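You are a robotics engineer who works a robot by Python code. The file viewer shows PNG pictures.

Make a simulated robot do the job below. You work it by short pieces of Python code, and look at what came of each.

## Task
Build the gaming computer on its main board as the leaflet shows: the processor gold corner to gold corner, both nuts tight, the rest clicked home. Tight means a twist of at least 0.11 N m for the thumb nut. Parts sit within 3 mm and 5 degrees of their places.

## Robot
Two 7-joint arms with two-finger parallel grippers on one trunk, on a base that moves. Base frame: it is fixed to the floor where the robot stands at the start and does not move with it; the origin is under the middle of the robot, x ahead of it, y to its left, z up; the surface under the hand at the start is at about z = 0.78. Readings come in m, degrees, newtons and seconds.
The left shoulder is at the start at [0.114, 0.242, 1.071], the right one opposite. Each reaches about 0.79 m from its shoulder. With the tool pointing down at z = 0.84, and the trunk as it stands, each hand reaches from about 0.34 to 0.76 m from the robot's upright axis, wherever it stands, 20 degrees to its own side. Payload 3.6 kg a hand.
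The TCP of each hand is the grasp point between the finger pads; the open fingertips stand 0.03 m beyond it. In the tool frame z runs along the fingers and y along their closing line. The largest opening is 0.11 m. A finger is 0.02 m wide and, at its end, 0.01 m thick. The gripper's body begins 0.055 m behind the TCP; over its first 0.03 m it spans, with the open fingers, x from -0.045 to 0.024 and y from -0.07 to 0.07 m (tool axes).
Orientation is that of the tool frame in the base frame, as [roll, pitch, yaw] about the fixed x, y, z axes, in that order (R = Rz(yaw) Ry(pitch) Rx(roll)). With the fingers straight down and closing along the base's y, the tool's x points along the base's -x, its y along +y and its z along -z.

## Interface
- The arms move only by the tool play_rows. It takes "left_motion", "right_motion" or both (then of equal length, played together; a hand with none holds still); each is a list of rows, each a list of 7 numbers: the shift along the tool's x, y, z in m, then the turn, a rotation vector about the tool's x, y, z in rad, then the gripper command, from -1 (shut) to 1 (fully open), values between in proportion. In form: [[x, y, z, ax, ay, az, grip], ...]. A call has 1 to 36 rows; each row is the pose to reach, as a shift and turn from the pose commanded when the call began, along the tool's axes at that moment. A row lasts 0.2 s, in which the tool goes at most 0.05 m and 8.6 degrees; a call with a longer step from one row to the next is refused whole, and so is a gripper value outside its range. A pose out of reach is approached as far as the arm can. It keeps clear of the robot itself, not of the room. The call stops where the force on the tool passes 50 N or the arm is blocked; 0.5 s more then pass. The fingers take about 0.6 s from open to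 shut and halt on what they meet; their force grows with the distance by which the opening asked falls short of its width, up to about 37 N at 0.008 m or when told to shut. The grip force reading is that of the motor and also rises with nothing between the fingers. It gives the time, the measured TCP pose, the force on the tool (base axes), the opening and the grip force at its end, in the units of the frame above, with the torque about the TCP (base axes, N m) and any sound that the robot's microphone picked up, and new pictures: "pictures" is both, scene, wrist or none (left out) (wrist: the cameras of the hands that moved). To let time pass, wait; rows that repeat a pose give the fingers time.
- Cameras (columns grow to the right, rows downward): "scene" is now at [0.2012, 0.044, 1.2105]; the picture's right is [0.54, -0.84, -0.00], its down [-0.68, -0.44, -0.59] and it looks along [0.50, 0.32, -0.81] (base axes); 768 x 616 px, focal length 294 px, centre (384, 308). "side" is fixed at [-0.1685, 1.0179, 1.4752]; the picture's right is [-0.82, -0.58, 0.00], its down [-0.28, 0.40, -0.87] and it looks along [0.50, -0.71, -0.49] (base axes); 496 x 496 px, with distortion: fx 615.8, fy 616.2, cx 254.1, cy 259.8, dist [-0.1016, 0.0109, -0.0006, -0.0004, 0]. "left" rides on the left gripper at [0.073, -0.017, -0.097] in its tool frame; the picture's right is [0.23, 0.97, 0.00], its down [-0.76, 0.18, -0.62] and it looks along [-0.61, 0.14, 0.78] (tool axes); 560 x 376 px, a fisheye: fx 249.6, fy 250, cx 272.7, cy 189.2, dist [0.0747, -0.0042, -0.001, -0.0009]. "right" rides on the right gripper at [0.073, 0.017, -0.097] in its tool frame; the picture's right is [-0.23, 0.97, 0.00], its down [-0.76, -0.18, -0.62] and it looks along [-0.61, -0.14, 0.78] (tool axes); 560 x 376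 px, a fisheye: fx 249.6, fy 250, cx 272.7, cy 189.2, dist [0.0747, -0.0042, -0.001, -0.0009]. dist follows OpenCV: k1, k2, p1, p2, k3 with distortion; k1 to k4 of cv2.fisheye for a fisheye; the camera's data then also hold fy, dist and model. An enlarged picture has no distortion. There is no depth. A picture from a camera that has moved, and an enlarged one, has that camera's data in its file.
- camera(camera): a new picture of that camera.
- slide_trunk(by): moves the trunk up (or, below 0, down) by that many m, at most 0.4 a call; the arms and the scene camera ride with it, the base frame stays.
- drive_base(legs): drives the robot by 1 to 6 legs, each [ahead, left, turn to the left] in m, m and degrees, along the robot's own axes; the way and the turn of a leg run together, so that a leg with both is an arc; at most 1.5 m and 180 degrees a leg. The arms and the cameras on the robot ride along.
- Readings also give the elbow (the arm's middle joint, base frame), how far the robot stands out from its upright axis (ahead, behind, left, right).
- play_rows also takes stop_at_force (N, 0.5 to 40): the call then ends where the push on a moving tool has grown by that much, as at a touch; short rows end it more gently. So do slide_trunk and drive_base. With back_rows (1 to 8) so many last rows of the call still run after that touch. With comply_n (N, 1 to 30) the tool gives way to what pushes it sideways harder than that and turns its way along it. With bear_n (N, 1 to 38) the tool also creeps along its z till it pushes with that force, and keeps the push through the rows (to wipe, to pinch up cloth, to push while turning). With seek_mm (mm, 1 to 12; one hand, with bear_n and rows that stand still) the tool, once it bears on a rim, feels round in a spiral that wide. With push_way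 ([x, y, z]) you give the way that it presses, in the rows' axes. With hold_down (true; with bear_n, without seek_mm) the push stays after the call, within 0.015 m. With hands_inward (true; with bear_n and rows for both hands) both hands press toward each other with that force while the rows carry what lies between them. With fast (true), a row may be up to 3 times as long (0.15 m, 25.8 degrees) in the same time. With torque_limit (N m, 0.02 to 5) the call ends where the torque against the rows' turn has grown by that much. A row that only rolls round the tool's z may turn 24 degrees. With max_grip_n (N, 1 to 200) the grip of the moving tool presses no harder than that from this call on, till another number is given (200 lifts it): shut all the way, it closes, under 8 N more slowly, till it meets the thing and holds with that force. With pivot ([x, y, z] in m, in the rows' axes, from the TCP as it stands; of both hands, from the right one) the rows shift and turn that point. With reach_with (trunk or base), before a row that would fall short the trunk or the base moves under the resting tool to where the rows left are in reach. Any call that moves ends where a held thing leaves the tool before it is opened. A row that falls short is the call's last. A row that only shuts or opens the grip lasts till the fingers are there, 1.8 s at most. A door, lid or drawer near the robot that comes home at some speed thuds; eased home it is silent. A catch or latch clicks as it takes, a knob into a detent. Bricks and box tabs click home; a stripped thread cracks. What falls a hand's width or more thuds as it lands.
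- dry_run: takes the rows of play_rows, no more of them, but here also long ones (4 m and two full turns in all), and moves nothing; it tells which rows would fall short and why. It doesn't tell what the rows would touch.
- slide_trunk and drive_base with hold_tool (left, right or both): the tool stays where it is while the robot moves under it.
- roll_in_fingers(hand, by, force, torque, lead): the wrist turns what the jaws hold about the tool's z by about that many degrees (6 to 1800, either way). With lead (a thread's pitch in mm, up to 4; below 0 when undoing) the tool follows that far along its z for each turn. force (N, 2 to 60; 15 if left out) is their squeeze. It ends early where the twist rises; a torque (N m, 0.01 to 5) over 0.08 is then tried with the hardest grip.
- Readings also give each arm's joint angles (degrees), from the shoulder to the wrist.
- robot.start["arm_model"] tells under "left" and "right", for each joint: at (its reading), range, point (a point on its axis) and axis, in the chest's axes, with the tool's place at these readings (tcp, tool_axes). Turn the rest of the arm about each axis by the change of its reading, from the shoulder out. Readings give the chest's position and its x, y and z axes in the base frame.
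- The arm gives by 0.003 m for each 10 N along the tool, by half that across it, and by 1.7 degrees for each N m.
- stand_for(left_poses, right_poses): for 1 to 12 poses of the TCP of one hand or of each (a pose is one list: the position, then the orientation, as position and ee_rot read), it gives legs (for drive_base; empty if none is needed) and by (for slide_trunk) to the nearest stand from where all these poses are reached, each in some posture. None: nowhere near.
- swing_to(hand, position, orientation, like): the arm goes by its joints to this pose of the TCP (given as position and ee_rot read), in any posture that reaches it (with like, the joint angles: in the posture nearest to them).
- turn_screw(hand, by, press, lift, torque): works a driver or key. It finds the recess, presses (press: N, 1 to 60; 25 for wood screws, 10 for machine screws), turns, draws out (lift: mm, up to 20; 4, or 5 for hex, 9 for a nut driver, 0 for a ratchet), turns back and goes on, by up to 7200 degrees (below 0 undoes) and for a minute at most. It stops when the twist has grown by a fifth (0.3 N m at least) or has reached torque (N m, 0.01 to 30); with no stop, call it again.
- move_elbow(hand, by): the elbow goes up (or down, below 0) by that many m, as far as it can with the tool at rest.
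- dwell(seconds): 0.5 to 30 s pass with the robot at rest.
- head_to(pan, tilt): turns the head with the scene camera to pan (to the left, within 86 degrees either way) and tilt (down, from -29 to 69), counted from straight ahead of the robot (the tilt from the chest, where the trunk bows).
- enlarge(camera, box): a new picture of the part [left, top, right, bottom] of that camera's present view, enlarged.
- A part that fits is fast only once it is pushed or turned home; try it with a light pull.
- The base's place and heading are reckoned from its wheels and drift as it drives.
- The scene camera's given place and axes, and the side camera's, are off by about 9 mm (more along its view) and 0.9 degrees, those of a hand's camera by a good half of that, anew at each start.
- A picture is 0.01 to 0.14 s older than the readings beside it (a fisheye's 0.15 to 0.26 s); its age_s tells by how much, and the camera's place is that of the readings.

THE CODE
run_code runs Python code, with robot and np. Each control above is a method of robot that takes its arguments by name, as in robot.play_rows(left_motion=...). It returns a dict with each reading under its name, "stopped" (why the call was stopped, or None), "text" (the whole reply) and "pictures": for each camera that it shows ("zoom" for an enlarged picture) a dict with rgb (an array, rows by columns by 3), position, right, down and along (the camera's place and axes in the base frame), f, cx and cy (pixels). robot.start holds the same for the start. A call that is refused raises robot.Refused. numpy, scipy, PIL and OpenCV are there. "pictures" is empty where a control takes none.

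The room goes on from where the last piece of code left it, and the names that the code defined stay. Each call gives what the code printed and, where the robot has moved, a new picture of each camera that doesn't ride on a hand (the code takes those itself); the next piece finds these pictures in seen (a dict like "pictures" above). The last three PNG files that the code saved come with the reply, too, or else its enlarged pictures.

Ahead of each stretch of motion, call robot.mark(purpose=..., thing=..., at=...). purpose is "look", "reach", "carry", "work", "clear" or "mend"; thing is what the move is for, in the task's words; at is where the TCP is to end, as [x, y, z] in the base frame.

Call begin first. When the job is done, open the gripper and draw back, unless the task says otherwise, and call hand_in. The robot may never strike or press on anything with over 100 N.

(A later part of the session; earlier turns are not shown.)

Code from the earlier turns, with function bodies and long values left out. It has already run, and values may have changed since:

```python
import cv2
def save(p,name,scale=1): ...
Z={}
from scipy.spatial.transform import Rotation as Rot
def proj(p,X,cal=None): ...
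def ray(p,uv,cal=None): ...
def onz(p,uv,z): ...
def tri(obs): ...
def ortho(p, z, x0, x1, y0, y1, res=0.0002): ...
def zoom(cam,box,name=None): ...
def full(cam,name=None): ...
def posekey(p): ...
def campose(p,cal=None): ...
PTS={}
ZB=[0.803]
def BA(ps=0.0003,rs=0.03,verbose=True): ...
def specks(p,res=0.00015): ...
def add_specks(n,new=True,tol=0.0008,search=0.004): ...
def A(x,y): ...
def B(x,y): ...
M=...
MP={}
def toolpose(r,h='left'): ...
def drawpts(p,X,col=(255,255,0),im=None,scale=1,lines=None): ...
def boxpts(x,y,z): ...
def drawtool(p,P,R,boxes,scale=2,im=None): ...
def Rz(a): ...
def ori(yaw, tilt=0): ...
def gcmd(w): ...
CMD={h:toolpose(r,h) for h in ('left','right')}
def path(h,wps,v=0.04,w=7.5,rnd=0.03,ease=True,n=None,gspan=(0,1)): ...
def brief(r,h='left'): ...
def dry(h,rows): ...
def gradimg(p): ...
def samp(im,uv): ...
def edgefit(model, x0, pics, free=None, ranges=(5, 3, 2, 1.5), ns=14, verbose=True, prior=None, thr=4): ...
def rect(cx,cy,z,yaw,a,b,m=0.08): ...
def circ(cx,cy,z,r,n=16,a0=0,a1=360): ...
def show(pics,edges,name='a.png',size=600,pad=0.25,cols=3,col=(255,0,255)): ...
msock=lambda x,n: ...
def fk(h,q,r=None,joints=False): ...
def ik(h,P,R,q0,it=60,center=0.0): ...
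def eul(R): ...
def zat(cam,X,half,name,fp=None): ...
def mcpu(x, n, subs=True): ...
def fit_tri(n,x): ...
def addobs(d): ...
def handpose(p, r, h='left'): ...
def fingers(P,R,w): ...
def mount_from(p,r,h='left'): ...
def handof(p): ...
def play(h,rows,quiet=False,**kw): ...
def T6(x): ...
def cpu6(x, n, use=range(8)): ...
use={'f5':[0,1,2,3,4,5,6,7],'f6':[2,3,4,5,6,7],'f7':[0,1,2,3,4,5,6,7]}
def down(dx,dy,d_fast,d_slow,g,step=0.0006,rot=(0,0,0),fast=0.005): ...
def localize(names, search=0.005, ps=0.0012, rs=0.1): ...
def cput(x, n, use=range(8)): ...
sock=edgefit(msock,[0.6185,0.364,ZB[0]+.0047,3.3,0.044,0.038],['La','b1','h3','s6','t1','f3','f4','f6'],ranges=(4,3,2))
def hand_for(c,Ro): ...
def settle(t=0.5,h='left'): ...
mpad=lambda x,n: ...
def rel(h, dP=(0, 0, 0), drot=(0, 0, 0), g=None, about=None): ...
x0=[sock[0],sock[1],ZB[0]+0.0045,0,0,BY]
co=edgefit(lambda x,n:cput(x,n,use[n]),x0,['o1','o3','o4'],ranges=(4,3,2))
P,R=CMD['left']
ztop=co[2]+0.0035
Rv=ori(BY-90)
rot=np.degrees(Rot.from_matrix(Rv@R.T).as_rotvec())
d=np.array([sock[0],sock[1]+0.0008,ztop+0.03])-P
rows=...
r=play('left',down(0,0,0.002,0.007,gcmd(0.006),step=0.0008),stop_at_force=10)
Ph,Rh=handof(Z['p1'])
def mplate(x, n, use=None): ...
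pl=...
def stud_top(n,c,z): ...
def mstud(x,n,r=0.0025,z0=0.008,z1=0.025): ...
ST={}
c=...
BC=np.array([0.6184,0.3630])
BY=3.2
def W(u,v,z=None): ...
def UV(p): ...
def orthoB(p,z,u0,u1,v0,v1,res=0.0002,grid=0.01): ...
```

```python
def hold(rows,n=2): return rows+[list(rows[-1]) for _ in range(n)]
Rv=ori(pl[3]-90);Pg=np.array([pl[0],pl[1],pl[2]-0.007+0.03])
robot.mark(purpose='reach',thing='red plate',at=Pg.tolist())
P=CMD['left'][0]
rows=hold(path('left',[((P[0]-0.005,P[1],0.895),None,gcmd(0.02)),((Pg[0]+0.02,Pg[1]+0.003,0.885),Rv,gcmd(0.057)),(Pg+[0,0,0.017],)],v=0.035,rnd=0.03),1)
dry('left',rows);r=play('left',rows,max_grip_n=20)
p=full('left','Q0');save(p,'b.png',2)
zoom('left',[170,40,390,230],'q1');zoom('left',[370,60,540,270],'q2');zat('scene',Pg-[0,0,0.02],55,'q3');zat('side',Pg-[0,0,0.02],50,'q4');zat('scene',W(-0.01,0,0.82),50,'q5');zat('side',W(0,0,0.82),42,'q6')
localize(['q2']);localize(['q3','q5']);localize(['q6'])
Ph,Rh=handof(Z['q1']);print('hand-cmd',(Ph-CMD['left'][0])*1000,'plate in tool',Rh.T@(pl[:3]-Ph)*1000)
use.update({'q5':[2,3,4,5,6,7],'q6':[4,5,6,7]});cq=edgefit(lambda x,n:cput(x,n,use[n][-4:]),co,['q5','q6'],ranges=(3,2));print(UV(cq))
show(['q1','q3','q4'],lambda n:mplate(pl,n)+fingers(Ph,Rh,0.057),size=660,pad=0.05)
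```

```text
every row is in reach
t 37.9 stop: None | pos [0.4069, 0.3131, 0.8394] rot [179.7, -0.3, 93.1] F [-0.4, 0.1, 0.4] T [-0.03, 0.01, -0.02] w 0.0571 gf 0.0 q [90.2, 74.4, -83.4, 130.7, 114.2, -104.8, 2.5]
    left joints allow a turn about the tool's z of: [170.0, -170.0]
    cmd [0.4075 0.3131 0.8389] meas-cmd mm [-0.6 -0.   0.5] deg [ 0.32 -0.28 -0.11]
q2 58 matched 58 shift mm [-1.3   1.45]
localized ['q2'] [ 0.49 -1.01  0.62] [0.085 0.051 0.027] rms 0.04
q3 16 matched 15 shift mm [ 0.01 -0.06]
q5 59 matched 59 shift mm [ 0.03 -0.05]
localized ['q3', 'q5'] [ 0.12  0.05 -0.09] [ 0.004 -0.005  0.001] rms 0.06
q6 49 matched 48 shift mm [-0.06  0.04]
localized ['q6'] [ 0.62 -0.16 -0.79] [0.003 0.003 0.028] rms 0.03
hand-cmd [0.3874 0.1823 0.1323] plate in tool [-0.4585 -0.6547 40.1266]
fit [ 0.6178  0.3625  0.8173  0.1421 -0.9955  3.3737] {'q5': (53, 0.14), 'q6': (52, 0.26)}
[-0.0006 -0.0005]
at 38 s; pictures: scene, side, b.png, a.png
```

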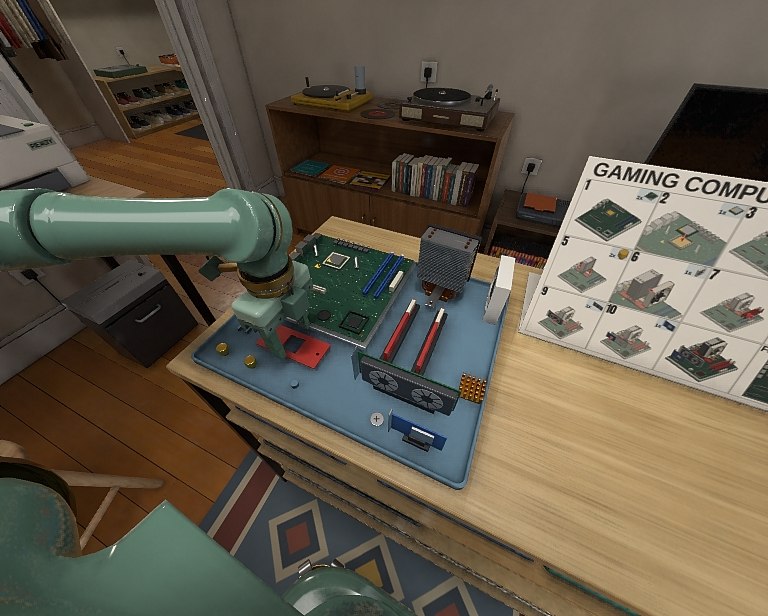

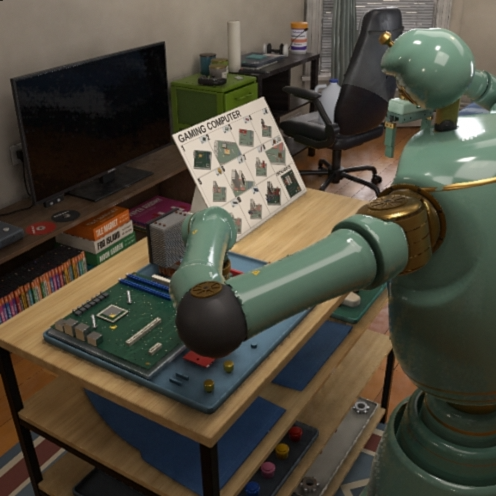

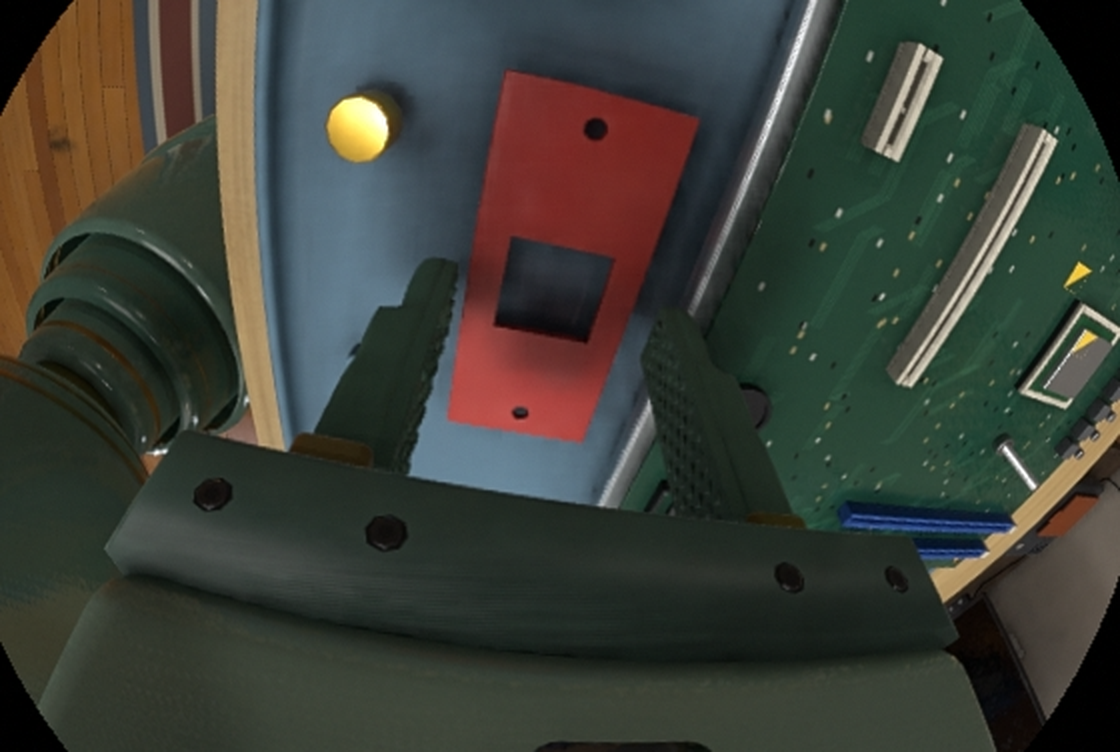

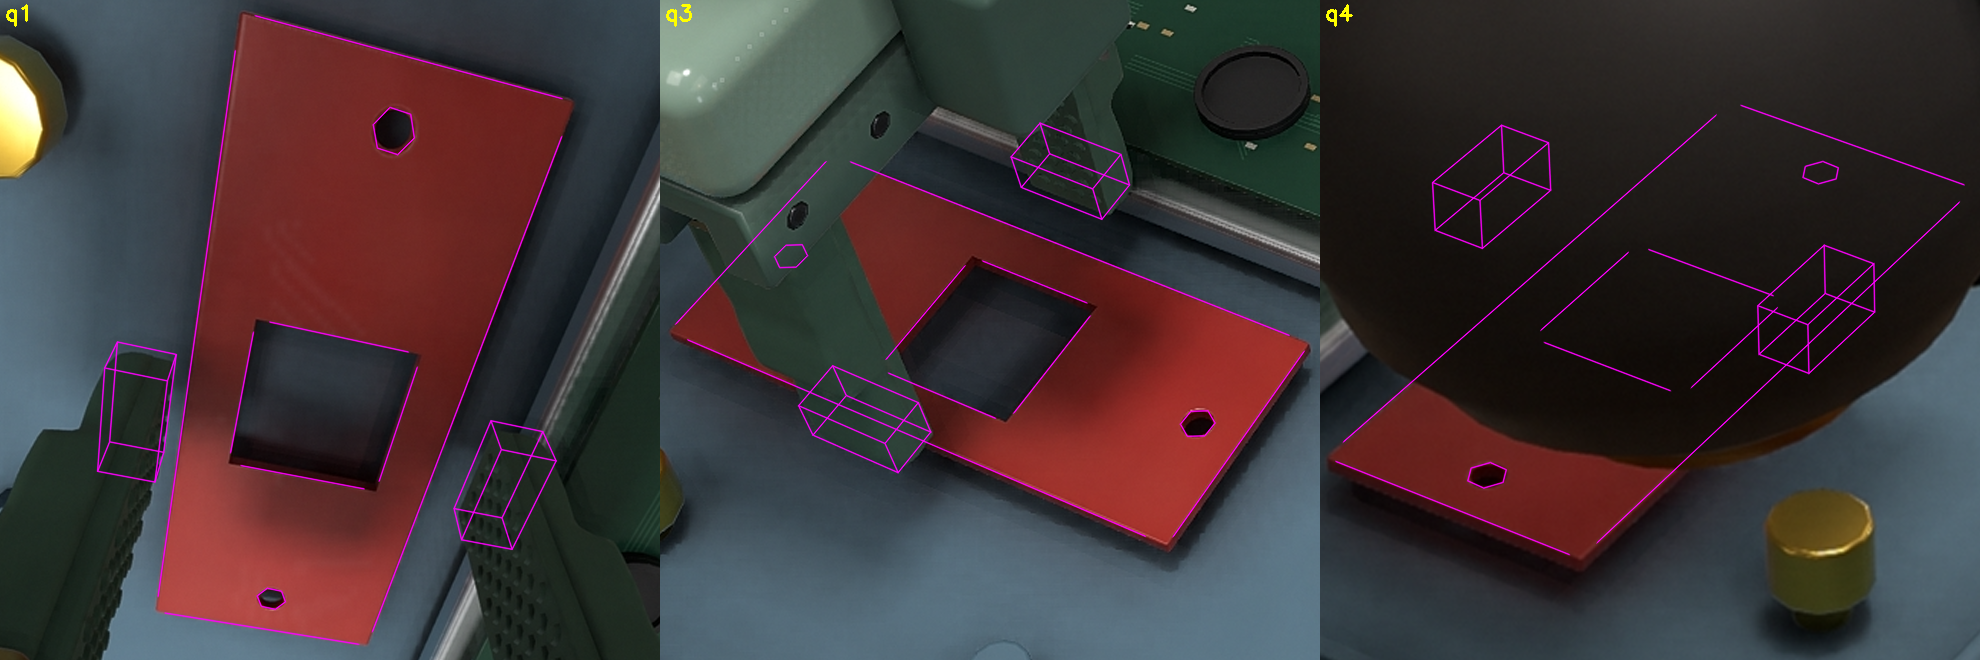

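```python
CMD['left']=(Ph,Rh)
rows=down(-0.0002,-0.0005,0.017,0,gcmd(0.057),fast=0.006);rows.append(rows[-1][:6]+[-1.0])
r=play('left',rows,max_grip_n=20)
zoom('left',[170,40,390,230],'r1');zoom('left',[370,60,540,270],'r2');zat('scene',Pg-[0,0,0.02],55,'r3')
localize(['r2']);localize(['r3'])
def plate6(x,n,use=None):
    c,R=T6(x);E=mplate([0,0,0,0]+list(pl[4:]),n,use);return [(c+R@a,c+R@b) for a,b in E]
use['r1']=None;use['r3']=[3,4,7]+list(range(14,20))
pr=edgefit(lambda x,n:plate6(x,n,use[n]),[pl[0],pl[1],pl[2],0,0,pl[3]],['r1','r3'],ranges=(6,4,2),ns=8)
Ph,Rh=handof(Z['r1']);c_,R_=T6(pr);HT=Rh.T@(c_-Ph);HR=Rh.T@R_;print('in hand',HT*1000,eul(HR))
show(['q5','q6'],lambda n:cput(co,n,[4,5,6,7]),size=800,pad=0.8)
```

```text
t 39.5 stop: None | pos [0.4071, 0.3126, 0.8209] rot [179.5, 0.1, 93.1] F [0.5, -0.8, 2.0] T [-0.04, 0.0, 0.01] w 0.0511 gf 17.5 q [87.3, 74.4, -83.9, 130.2, 110.1, -101.4, 0.7]
    left joints allow a turn about the tool's z of: [170.0, -170.0]
    cmd [0.4075 0.3132 0.8221] meas-cmd mm [-0.4 -0.6 -1.2] deg [-0.52 -0.16 -0.07]
r2 54 matched 54 shift mm [1.4  1.19]
localized ['r2'] [ 1.39 -0.46 -0.29] [0.091 0.089 0.039] rms 0.08
r3 15 matched 13 shift mm [-0.02 -0.11]
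localized ['r3'] [ 0.28  0.09 -0.12] [ 0.006 -0.019 -0.008] rms 0.42
fit [0.4081 0.3133 0.7991 0.2376 0.0705 2.9902] {'r1': (144, 0.23), 'r3': (72, 0.21)}
in hand [-0.3112  0.3255 22.8969] [-179.80647152301125, -0.5357474919158659, 90.15574941876842]
at 40 s; pictures: scene, side, a.png
```

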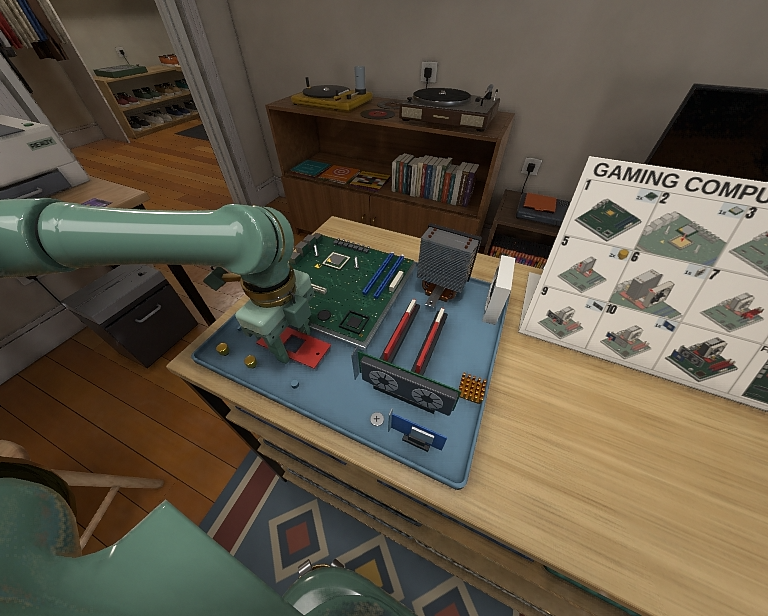

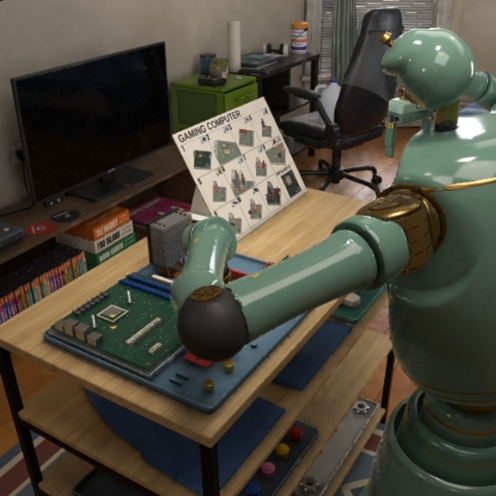

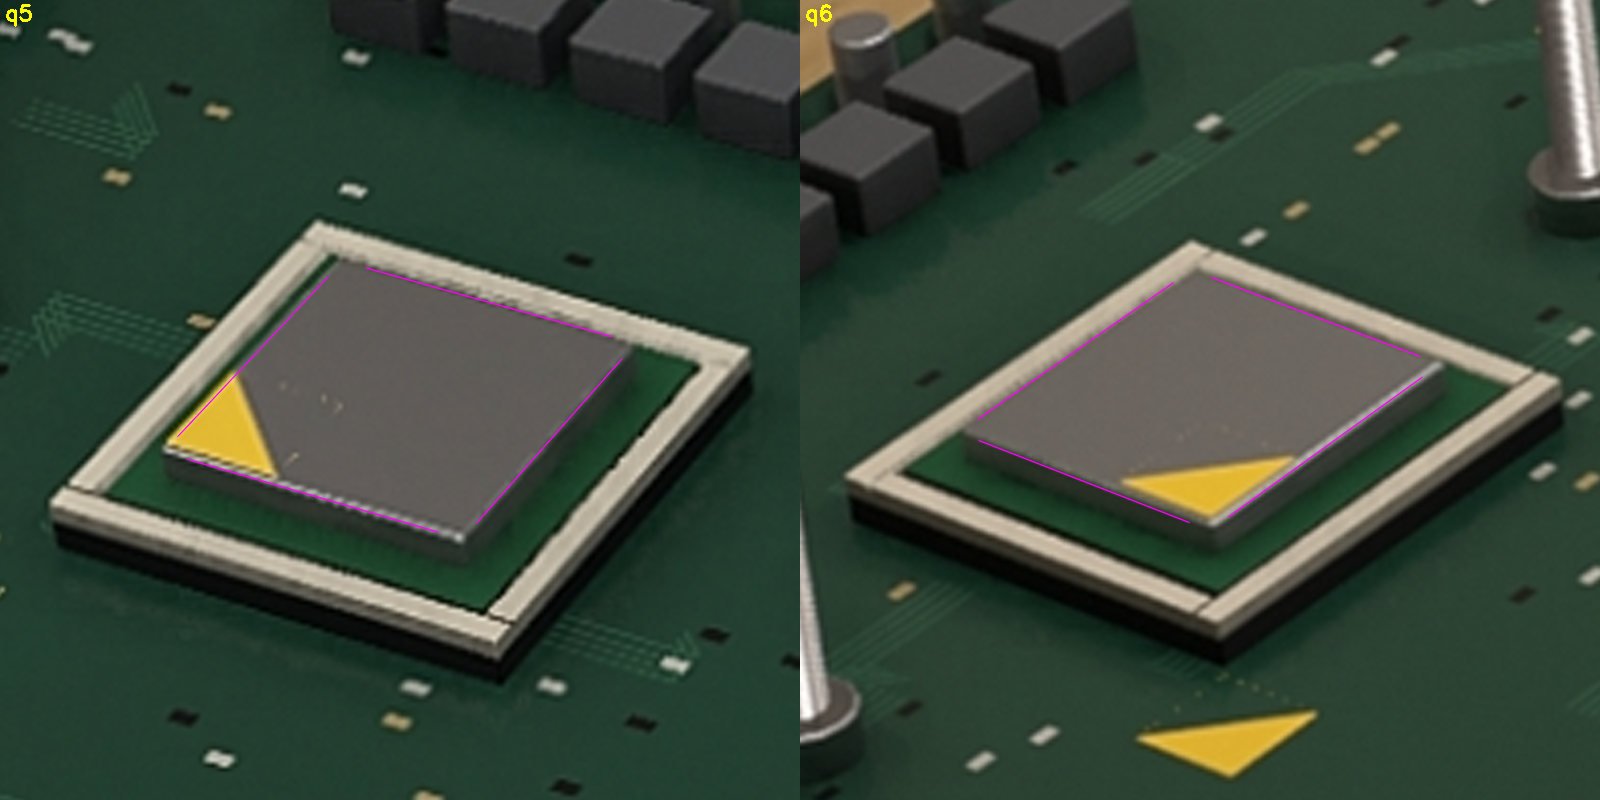

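```python
CMD['left']=(Ph,Rh)
tgt=hand_for(W(0,0,ZB[0]+0.036),Rz(BY))
robot.mark(purpose='carry',thing='red plate',at=hand_for(W(0,0,ZB[0]+0.008),Rz(BY))[0].tolist())
rows=hold(path('left',[hand_for([c_[0],c_[1],0.85],R_),hand_for(W(-0.03,-0.003,0.86),Rz(BY)),tgt],v=0.03,rnd=0.025),2)
r=play('left',rows)
def looks(tag,X,lbox=(170,40,390,230),wide=(130,0,470,260),hs=55,side=True):
    zoom('left',list(lbox),tag+'1');zoom('left',list(wide),tag+'2');zat('scene',X,hs,tag+'3')
    if side: zat('side',X,hs*0.9,tag+'4')
    for g in([tag+'1',tag+'2'],[tag+'3'])+(([tag+'4'],) if side else ()):
        try: localize(g)
        except Exception as e: print(g,'not localized',e)
    Ph,Rh=handof(Z[tag+'1']);print('hand',Ph,'hand-cmd',np.round((Ph-CMD['left'][0])*1000,2),np.round(np.degrees(Rot.from_matrix(Rh@CMD['left'][1].T).as_rotvec()),2));return Ph,Rh
Ph,Rh=looks('u',W(0,0,0.835))
x0=list(Ph+Rh@HT)+eul(Rh@HR)
use['u1']=None;use['u3']=[3,4,7,0]+list(range(14,20));use['u4']=[0,1,4,5]+list(range(8,14))
pu=edgefit(lambda x,n:plate6(x,n,use[n]),x0,['u1','u3','u4'],ranges=(6,4,2),ns=8)
c_,R_=T6(pu);print('in hand',Rh.T@(c_-Ph)*1000,eul(Rh.T@R_),'UV',UV(c_)*1000)
show(['u1','u3','u4'],lambda n:plate6(pu,n)+circ(*W(0,0.05),ZB[0]+0.0295,0.0015,8)+circ(*W(0,-0.05),ZB[0]+0.0295,0.0015,8),size=660,pad=0.05)
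```

```text
t 42.4 stop: None | pos [0.6186, 0.3634, 0.8688] rot [179.5, 0.1, 93.0] F [0.0, -0.9, 0.2] T [0.02, 0.01, 0.0] w 0.0511 gf 17.9 q [97.3, 48.5, -79.0, 73.7, 120.5, -113.3, -25.1]
    left joints allow a turn about the tool's z of: [170.0, -210.0] / left_mean force: [0.07, -0.32, -0.47]
    cmd [0.6178 0.3634 0.871 ] meas-cmd mm [ 0.8  0.  -2.2] deg [ 0.09  0.04 -0.36]
u1 10 matched 9 shift mm [-0.29  0.91]
u2 20 matched 19 shift mm [-0.21  1.04]
localized ['u1', 'u2'] [-0.21 -0.67 -0.18] [ 0.061  0.029 -0.004] rms 0.09
u3 72 matched 71 shift mm [-0.02 -0.08]
localized ['u3'] [ 0.12  0.18 -0.12] [ 0.012 -0.004 -0.002] rms 0.05
u4 42 matched 41 shift mm [ 0.17 -0.11]
localized ['u4'] [ 0.38 -0.17 -0.25] [0.006 0.007 0.026] rms 0.04
hand [0.6176 0.3632 0.87  ] hand-cmd [-0.2  -0.19 -1.06] [ 0.21  0.07 -0.2 ]
fit [ 0.6183  0.3626  0.8464 -0.1747 -0.3728  2.9003] {'u1': (135, 0.38), 'u3': (78, 0.36), 'u4': (79, 0.57)}
in hand [-0.6071  0.4258 23.5231] [179.80832243993578, -0.10876363295834515, 90.25964559523305] UV [-0.1308 -0.3927]
at 42 s; pictures: scene, side, a.png
```

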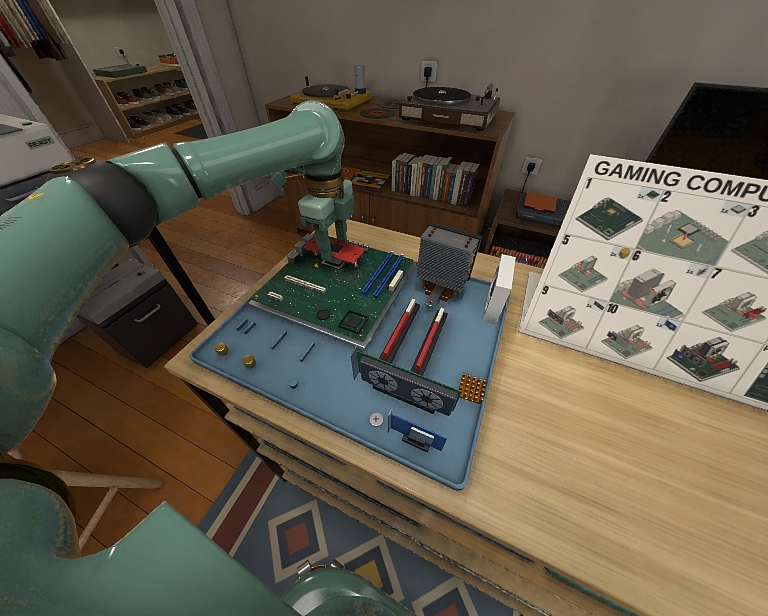

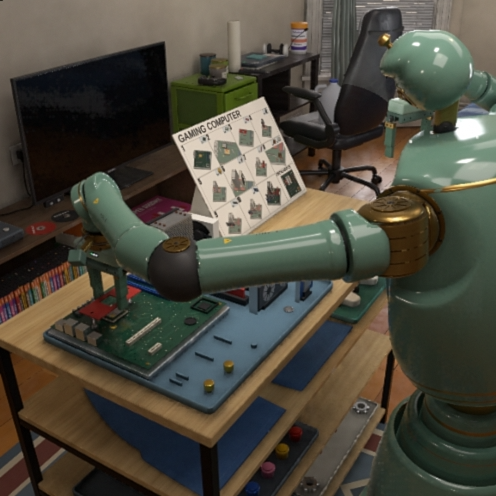

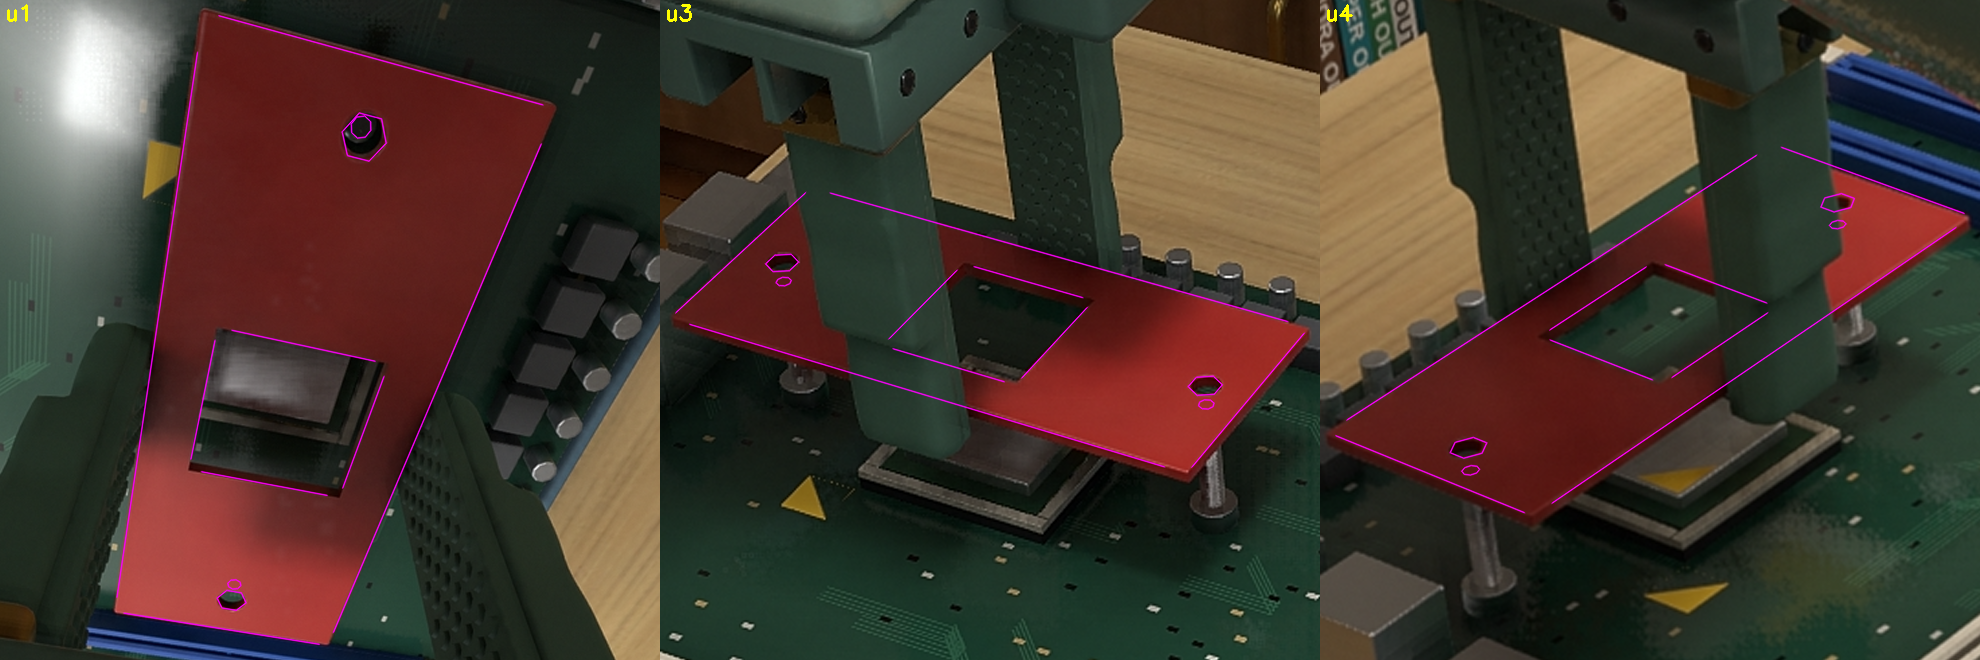

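```python
CMD['left']=(Ph,Rh)
def wdown(dxy,d_fast,d_slow,drot=(0,0,0),about=None,step=0.0006,fast=0.004,first=0.001,g=None):
    zs=[first]+list(np.linspace(first,d_fast,max(1,int(np.ceil((d_fast-first)/fast)))+1)[1:]) if d_fast>first else [d_fast]
    zs+=[d_fast+step*i for i in range(1,int(round(d_slow/step))+1)]
    return [rel('left',(dxy[0],dxy[1],-z),drot,about=about,g=g) for z in zs]
d=W(0,0)-c_[:2]
r=play('left',wdown(d,0.0235,0.005,(0.1,0.2,0.3),about=c_,step=0.0008),stop_at_force=3)
r=settle()
Ph,Rh=looks('v',W(0,0,0.82))
x0=list(Ph+Rh@(HT+[0,0,0.0009]))+eul(Rh@HR)
for k in '134': use['v'+k]=use['u'+k]
pv=edgefit(lambda x,n:plate6(x,n,use[n]),x0,['v1','v3','v4'],ranges=(6,4,2),ns=8)
c_,R_=T6(pv);print('in hand',Rh.T@(c_-Ph)*1000,'UV',UV(c_)*1000,'top over board',(c_[2]-ZB[0])*1000)
show(['v1','v3','v4'],lambda n:plate6(pv,n,[0,1,2,3]),size=660,pad=0.05)
```

```text
t 45.5 stop: None | pos [0.6167, 0.3624, 0.843] rot [179.4, 0.0, 93.7] F [1.1, 0.3, 1.4] T [0.0, -0.05, -0.02] w 0.0511 gf 17.3 q [94.1, 48.3, -78.6, 73.5, 117.1, -109.5, -26.7]
    left joints allow a turn about the tool's z of: [150.0, -210.0]
    cmd [0.6178 0.3635 0.8417] meas-cmd mm [-1.1 -1.1  1.3] deg [-0.11 -0.32  0.24]
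t 46.0 stop: None | pos [0.6167, 0.3624, 0.843] rot [179.4, 0.0, 93.7] F [0.9, -0.3, 1.1] T [-0.01, -0.05, 0.01] w 0.0511 gf 17.7 q [94.1, 48.3, -78.6, 73.5, 117.1, -109.5, -26.7]
    left_mean force: [0.44, -0.14, 1.84]
v1 13 matched 12 shift mm [-0.18  0.72]
v2 25 matched 23 shift mm [-0.08  0.61]
localized ['v1', 'v2'] [ 0.03 -0.44  0.17] [ 0.041  0.006 -0.083] rms 0.32
v3 71 matched 70 shift mm [ 0.12 -0.12]
localized ['v3'] [ 0.16  0.05 -0.11] [0.006 0.003 0.003] rms 0.05
v4 40 matched 39 shift mm [-0.04  0.05]
localized ['v4'] [ 0.41 -0.15 -0.21] [0.005 0.005 0.025] rms 0.04
hand [0.6175 0.363  0.8429] hand-cmd [-0.29 -0.55  1.25] [-0.15 -0.27  0.21]
fit [ 0.6181  0.3626  0.8199 -0.0205  0.1438  3.395 ] {'v1': (110, 0.53), 'v3': (64, 0.24), 'v4': (62, 0.46)}
in hand [-0.3431  0.3641 23.0352] UV [-0.2796 -0.3391] top over board 7.753112988439059
at 46 s; pictures: scene, side, a.png
```

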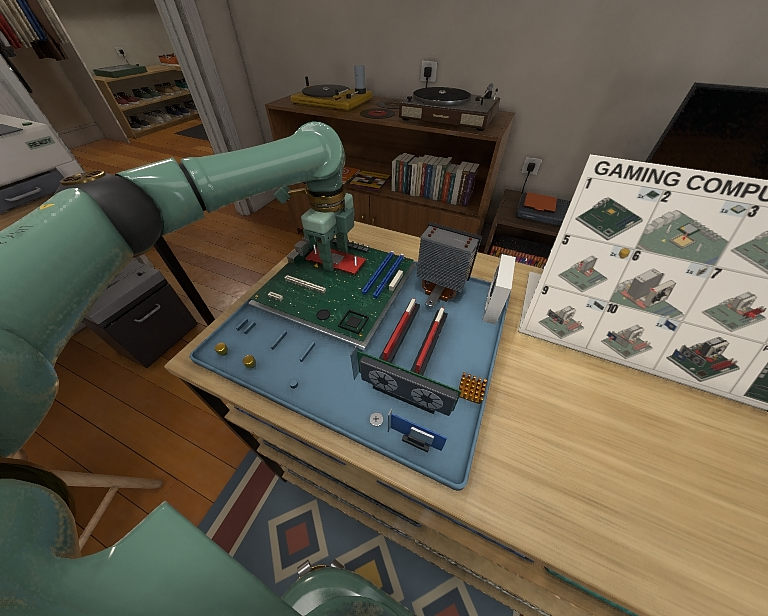

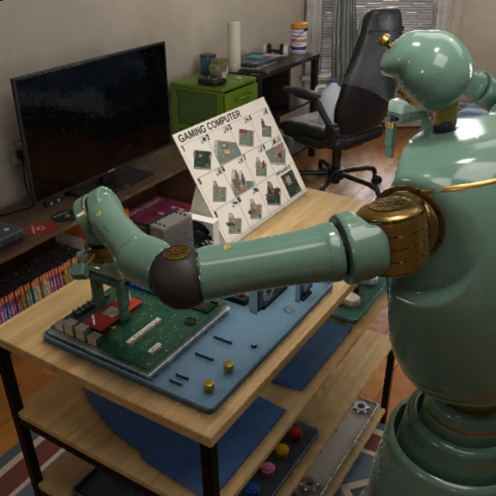

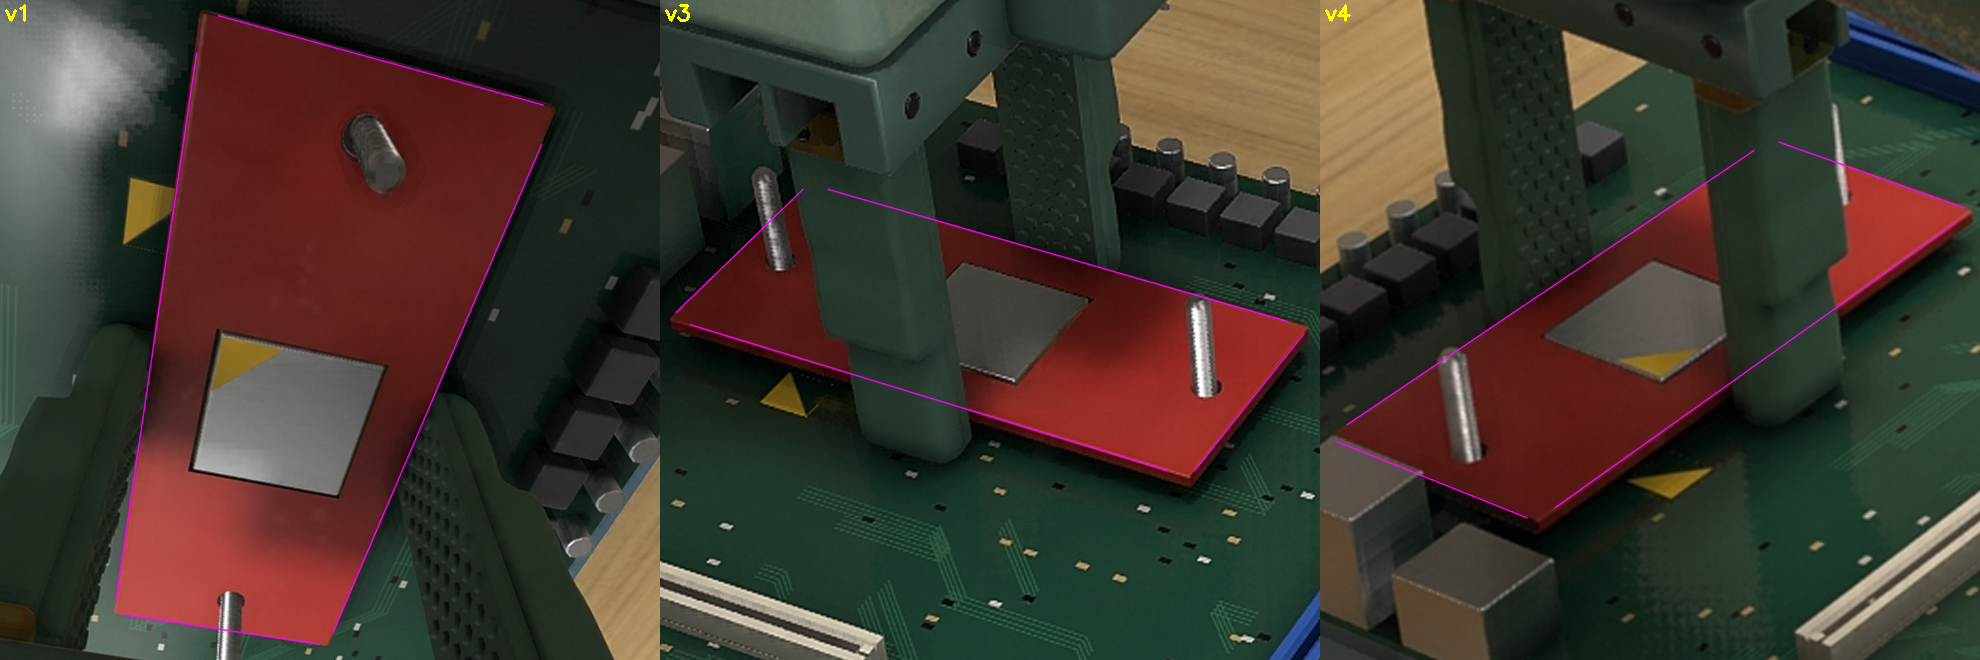

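```python
for k in ('tw_nr','tw_nl','cap_nr','cap_fr','cap_nl','bar_h','fr_top_fr','fin_b_nl','base_nl_b','base_nl_t','base_nr_t','fan_t_nl','fan_t_nr','fan_t_fr','fan_b_nl','fan_b_nr','nut1','nut2'):
    X,e=tri([(Z[n],uv) for n,uv in M[k].items()]);MP[k]=X;print(k,X,np.round(e*1000,1))
# tower frame: origin under the middle of the base, +x toward the collar
TW=dict(h=0.130,d=0.0215,w=0.046,bar=0.015,bw=0.010,bl=0.058,hr=0.003,ch=0.135,cw=0.049,c0=0.0195,c1=0.0275)
def tower_edges(t):
    h,d,w=t['h'],t['d'],t['w'];A=np.array
    E={'top_n':[(A([-d,-w*.9,h]),A([-d,w*.9,h]))],'top_l':[(A([-d*.9,w,h]),A([d*.7,w,h]))],'top_r':[(A([-d*.9,-w,h]),A([d*.7,-w,h]))]}
    for s,nm in((-1,'n'),(1,'f')):
        E['bar_'+nm]=[(A([s*.032,k*t['bw'],t['bar']]),A([s*(t['bl']-.001),k*t['bw'],t['bar']])) for k in(1,-1)]+[(A([s*t['bl'],-t['bw']*.9,t['bar']]),A([s*t['bl'],t['bw']*.9,t['bar']]))]
        E['hole_'+nm]=circ(s*0.05,0,t['bar'],t['hr'],5)
    E['caps']=sum([circ(a,b,t.get('cz',h+0.003),0.003,4) for a in(-.012,0,.012) for b in(-t.get('cy',.034),t.get('cy',.034))],[])
    E['col_far']=[(A([t['c1'],-t['cw']*.9,t['ch']]),A([t['c1'],t['cw']*.9,t['ch']]))]
    E['col_near']=[(A([t['c0'],-t['cw']*.9,t['ch']]),A([t['c0'],t['cw']*.9,t['ch']]))]
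    E['col_l']=[(A([t['c1'],t['cw'],0.045]),A([t['c1'],t['cw'],0.13]))];E['col_r']=[(A([t['c1'],-t['cw'],0.045]),A([t['c1'],-t['cw'],0.13]))]
    return E
def tower(x,keys,t=None):
    c,R=T6(x);E=tower_edges(t or TW);return [(c+R@a,c+R@b) for k in keys for a,b in E[k]]
x0=[MP['bar_h'][0]+0.05,MP['bar_h'][1]-0.001,0.7888,0,0,-1.2]
allk=['top_n','top_l','top_r','bar_n','hole_n','caps','col_far','col_near','col_l','col_r']
show(['b2','h1','t4','c6','s3','s8'],lambda n:tower(x0,allk),size=660,pad=0.05)
```

```text
tw_nr [0.6346 0.0911 0.9196] [0.6 0.7 0.2]
tw_nl [0.6369 0.1829 0.9191] [0.2 0.2]
cap_nr [0.645  0.1037 0.9224] [0.1 0.1 0. ]
cap_fr [0.6689 0.1036 0.9224] [0.3 0.3 0.2]
cap_nl [0.6481 0.1708 0.9206] [0.2 0.2]
bar_h [0.6075 0.1372 0.8041] [0.1 0.1 0.1]
fr_top_fr [0.68   0.0866 0.9242] [1.  0.7 1. ]
fin_b_nl [0.6367 0.1825 0.8284] [0.5 0.6 0.7]
base_nl_b [0.6379 0.1603 0.7894] [0.  0.7 0.7]
base_nl_t [0.6376 0.1601 0.7999] [0.3 0.7 0.3]
base_nr_t [0.6386 0.1121 0.7985] [0.3 1.4 1.2]
fan_t_nl [0.6214 0.0366 0.8796] [0. 0.]
fan_t_nr [0.6238 0.0127 0.88  ] [0.4 0.3 0.1]
fan_t_fr [0.7141 0.0225 0.88  ] [0.4 0.3 0. ]
fan_b_nl [0.6212 0.0367 0.7888] [0.2 0.2 0.1]
fan_b_nr [0.6243 0.0122 0.7885] [0.2 0.1 0.3]
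nut1 [0.3426 0.4095 0.8072] [0.3 0.3 0. ]
nut2 [0.3461 0.3495 0.8067] [0.5 0.5 0.1]
at 46 s; pictures: a.png
```

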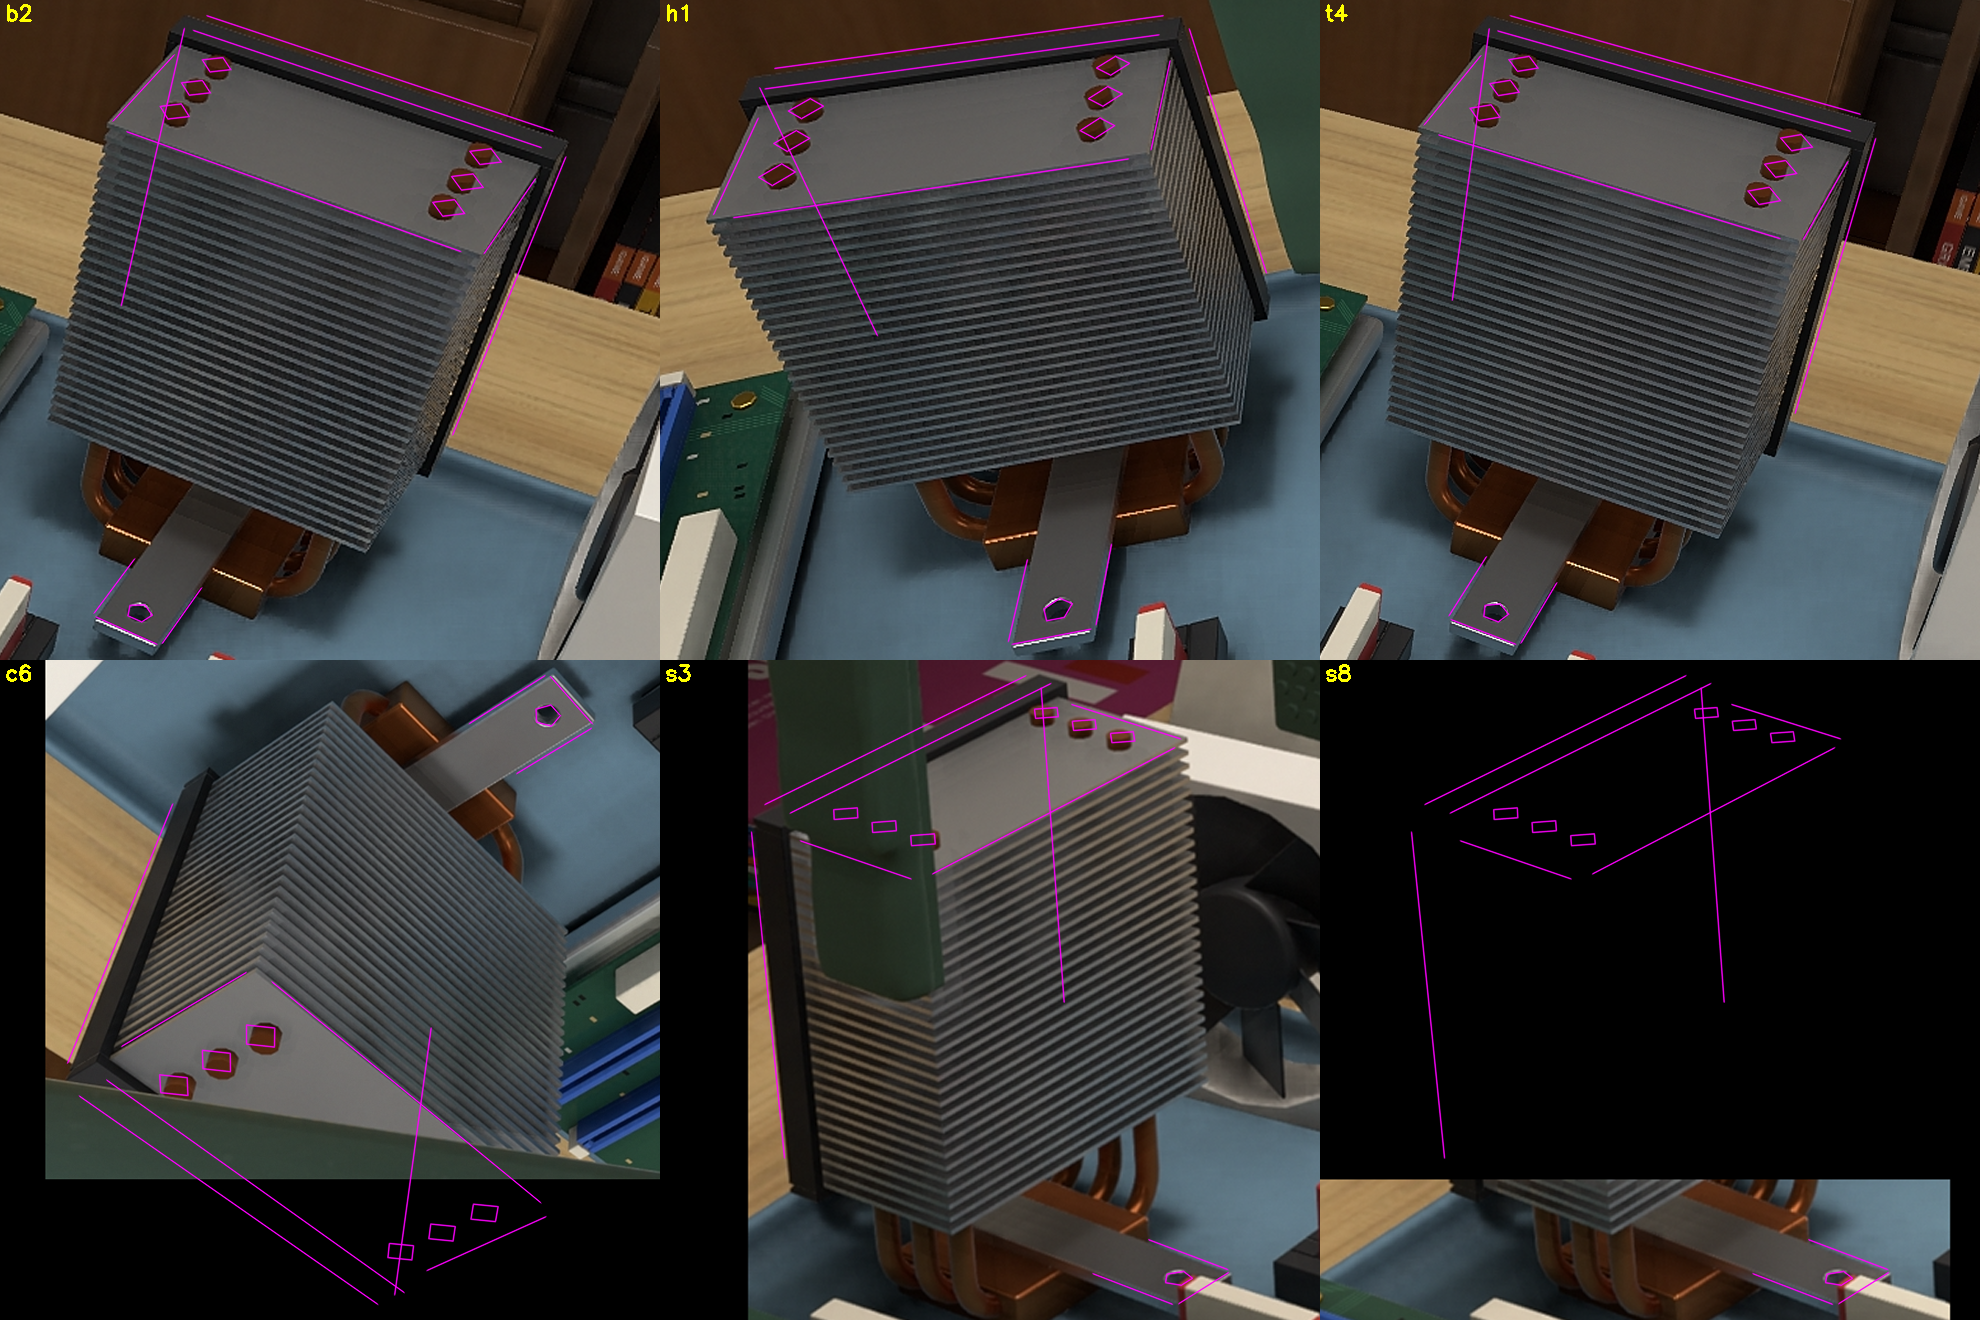

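```python
tk=['h','d','w','bar','bw','bl','hr','ch','cw','c0','c1']
uk={'b2':['top_n','top_l','top_r','bar_n','hole_n','col_far','col_r'],'h1':['top_n','top_l','top_r','bar_n','hole_n','col_far','col_r'],'t4':['top_n','top_l','top_r','bar_n','hole_n','col_far','col_r'],'c6':['top_r','bar_n','hole_n','col_r'],'s3':['top_n','top_r','col_l'],'c3':['hole_n']}
def tm(x,n):
    t=dict(TW);t.update(zip(tk,x[6:]));return tower(x,uk[n],t)
TW.update(ch=0.134,c1=0.0265,cw=0.0485)
xt=edgefit(tm,[x0[0],x0[1]+0.0003,0.7888,0,0,-1.2]+[TW[k] for k in tk],list(uk),free=[0,1,5]+[6+tk.index(k) for k in tk if k!='c0'],ranges=(4,3,2),ns=8)
TW.update(zip(tk,xt[6:]));print({k:round(v*1000,1) for k,v in TW.items()})
show(['b2','h1','c6','s3'],lambda n:tower(xt,['top_n','top_l','top_r','bar_n','hole_n','col_far','col_near','col_l','col_r']),size=900,pad=0.05,cols=2)
```

```text
fit [ 0.6569  0.1365  0.7888  0.      0.     -0.6141  0.131   0.0213  0.0462  0.0153  0.009   0.0586  0.003   0.1344  0.0489  0.0195  0.0271] {'b2': (104, 0.33), 'h1': (94, 0.23), 't4': (101, 0.41), 'c6': (78, 0.24), 's3': (16, 0.14), 'c3': (40, 0.35)}
{'h': np.float64(131.0), 'd': np.float64(21.3), 'w': np.float64(46.2), 'bar': np.float64(15.3), 'bw': np.float64(9.0), 'bl': np.float64(58.6), 'hr': np.float64(3.0), 'ch': np.float64(134.4), 'cw': np.float64(48.9), 'c0': np.float64(19.5), 'c1': np.float64(27.1)}
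at 46 s; pictures: a.png
```

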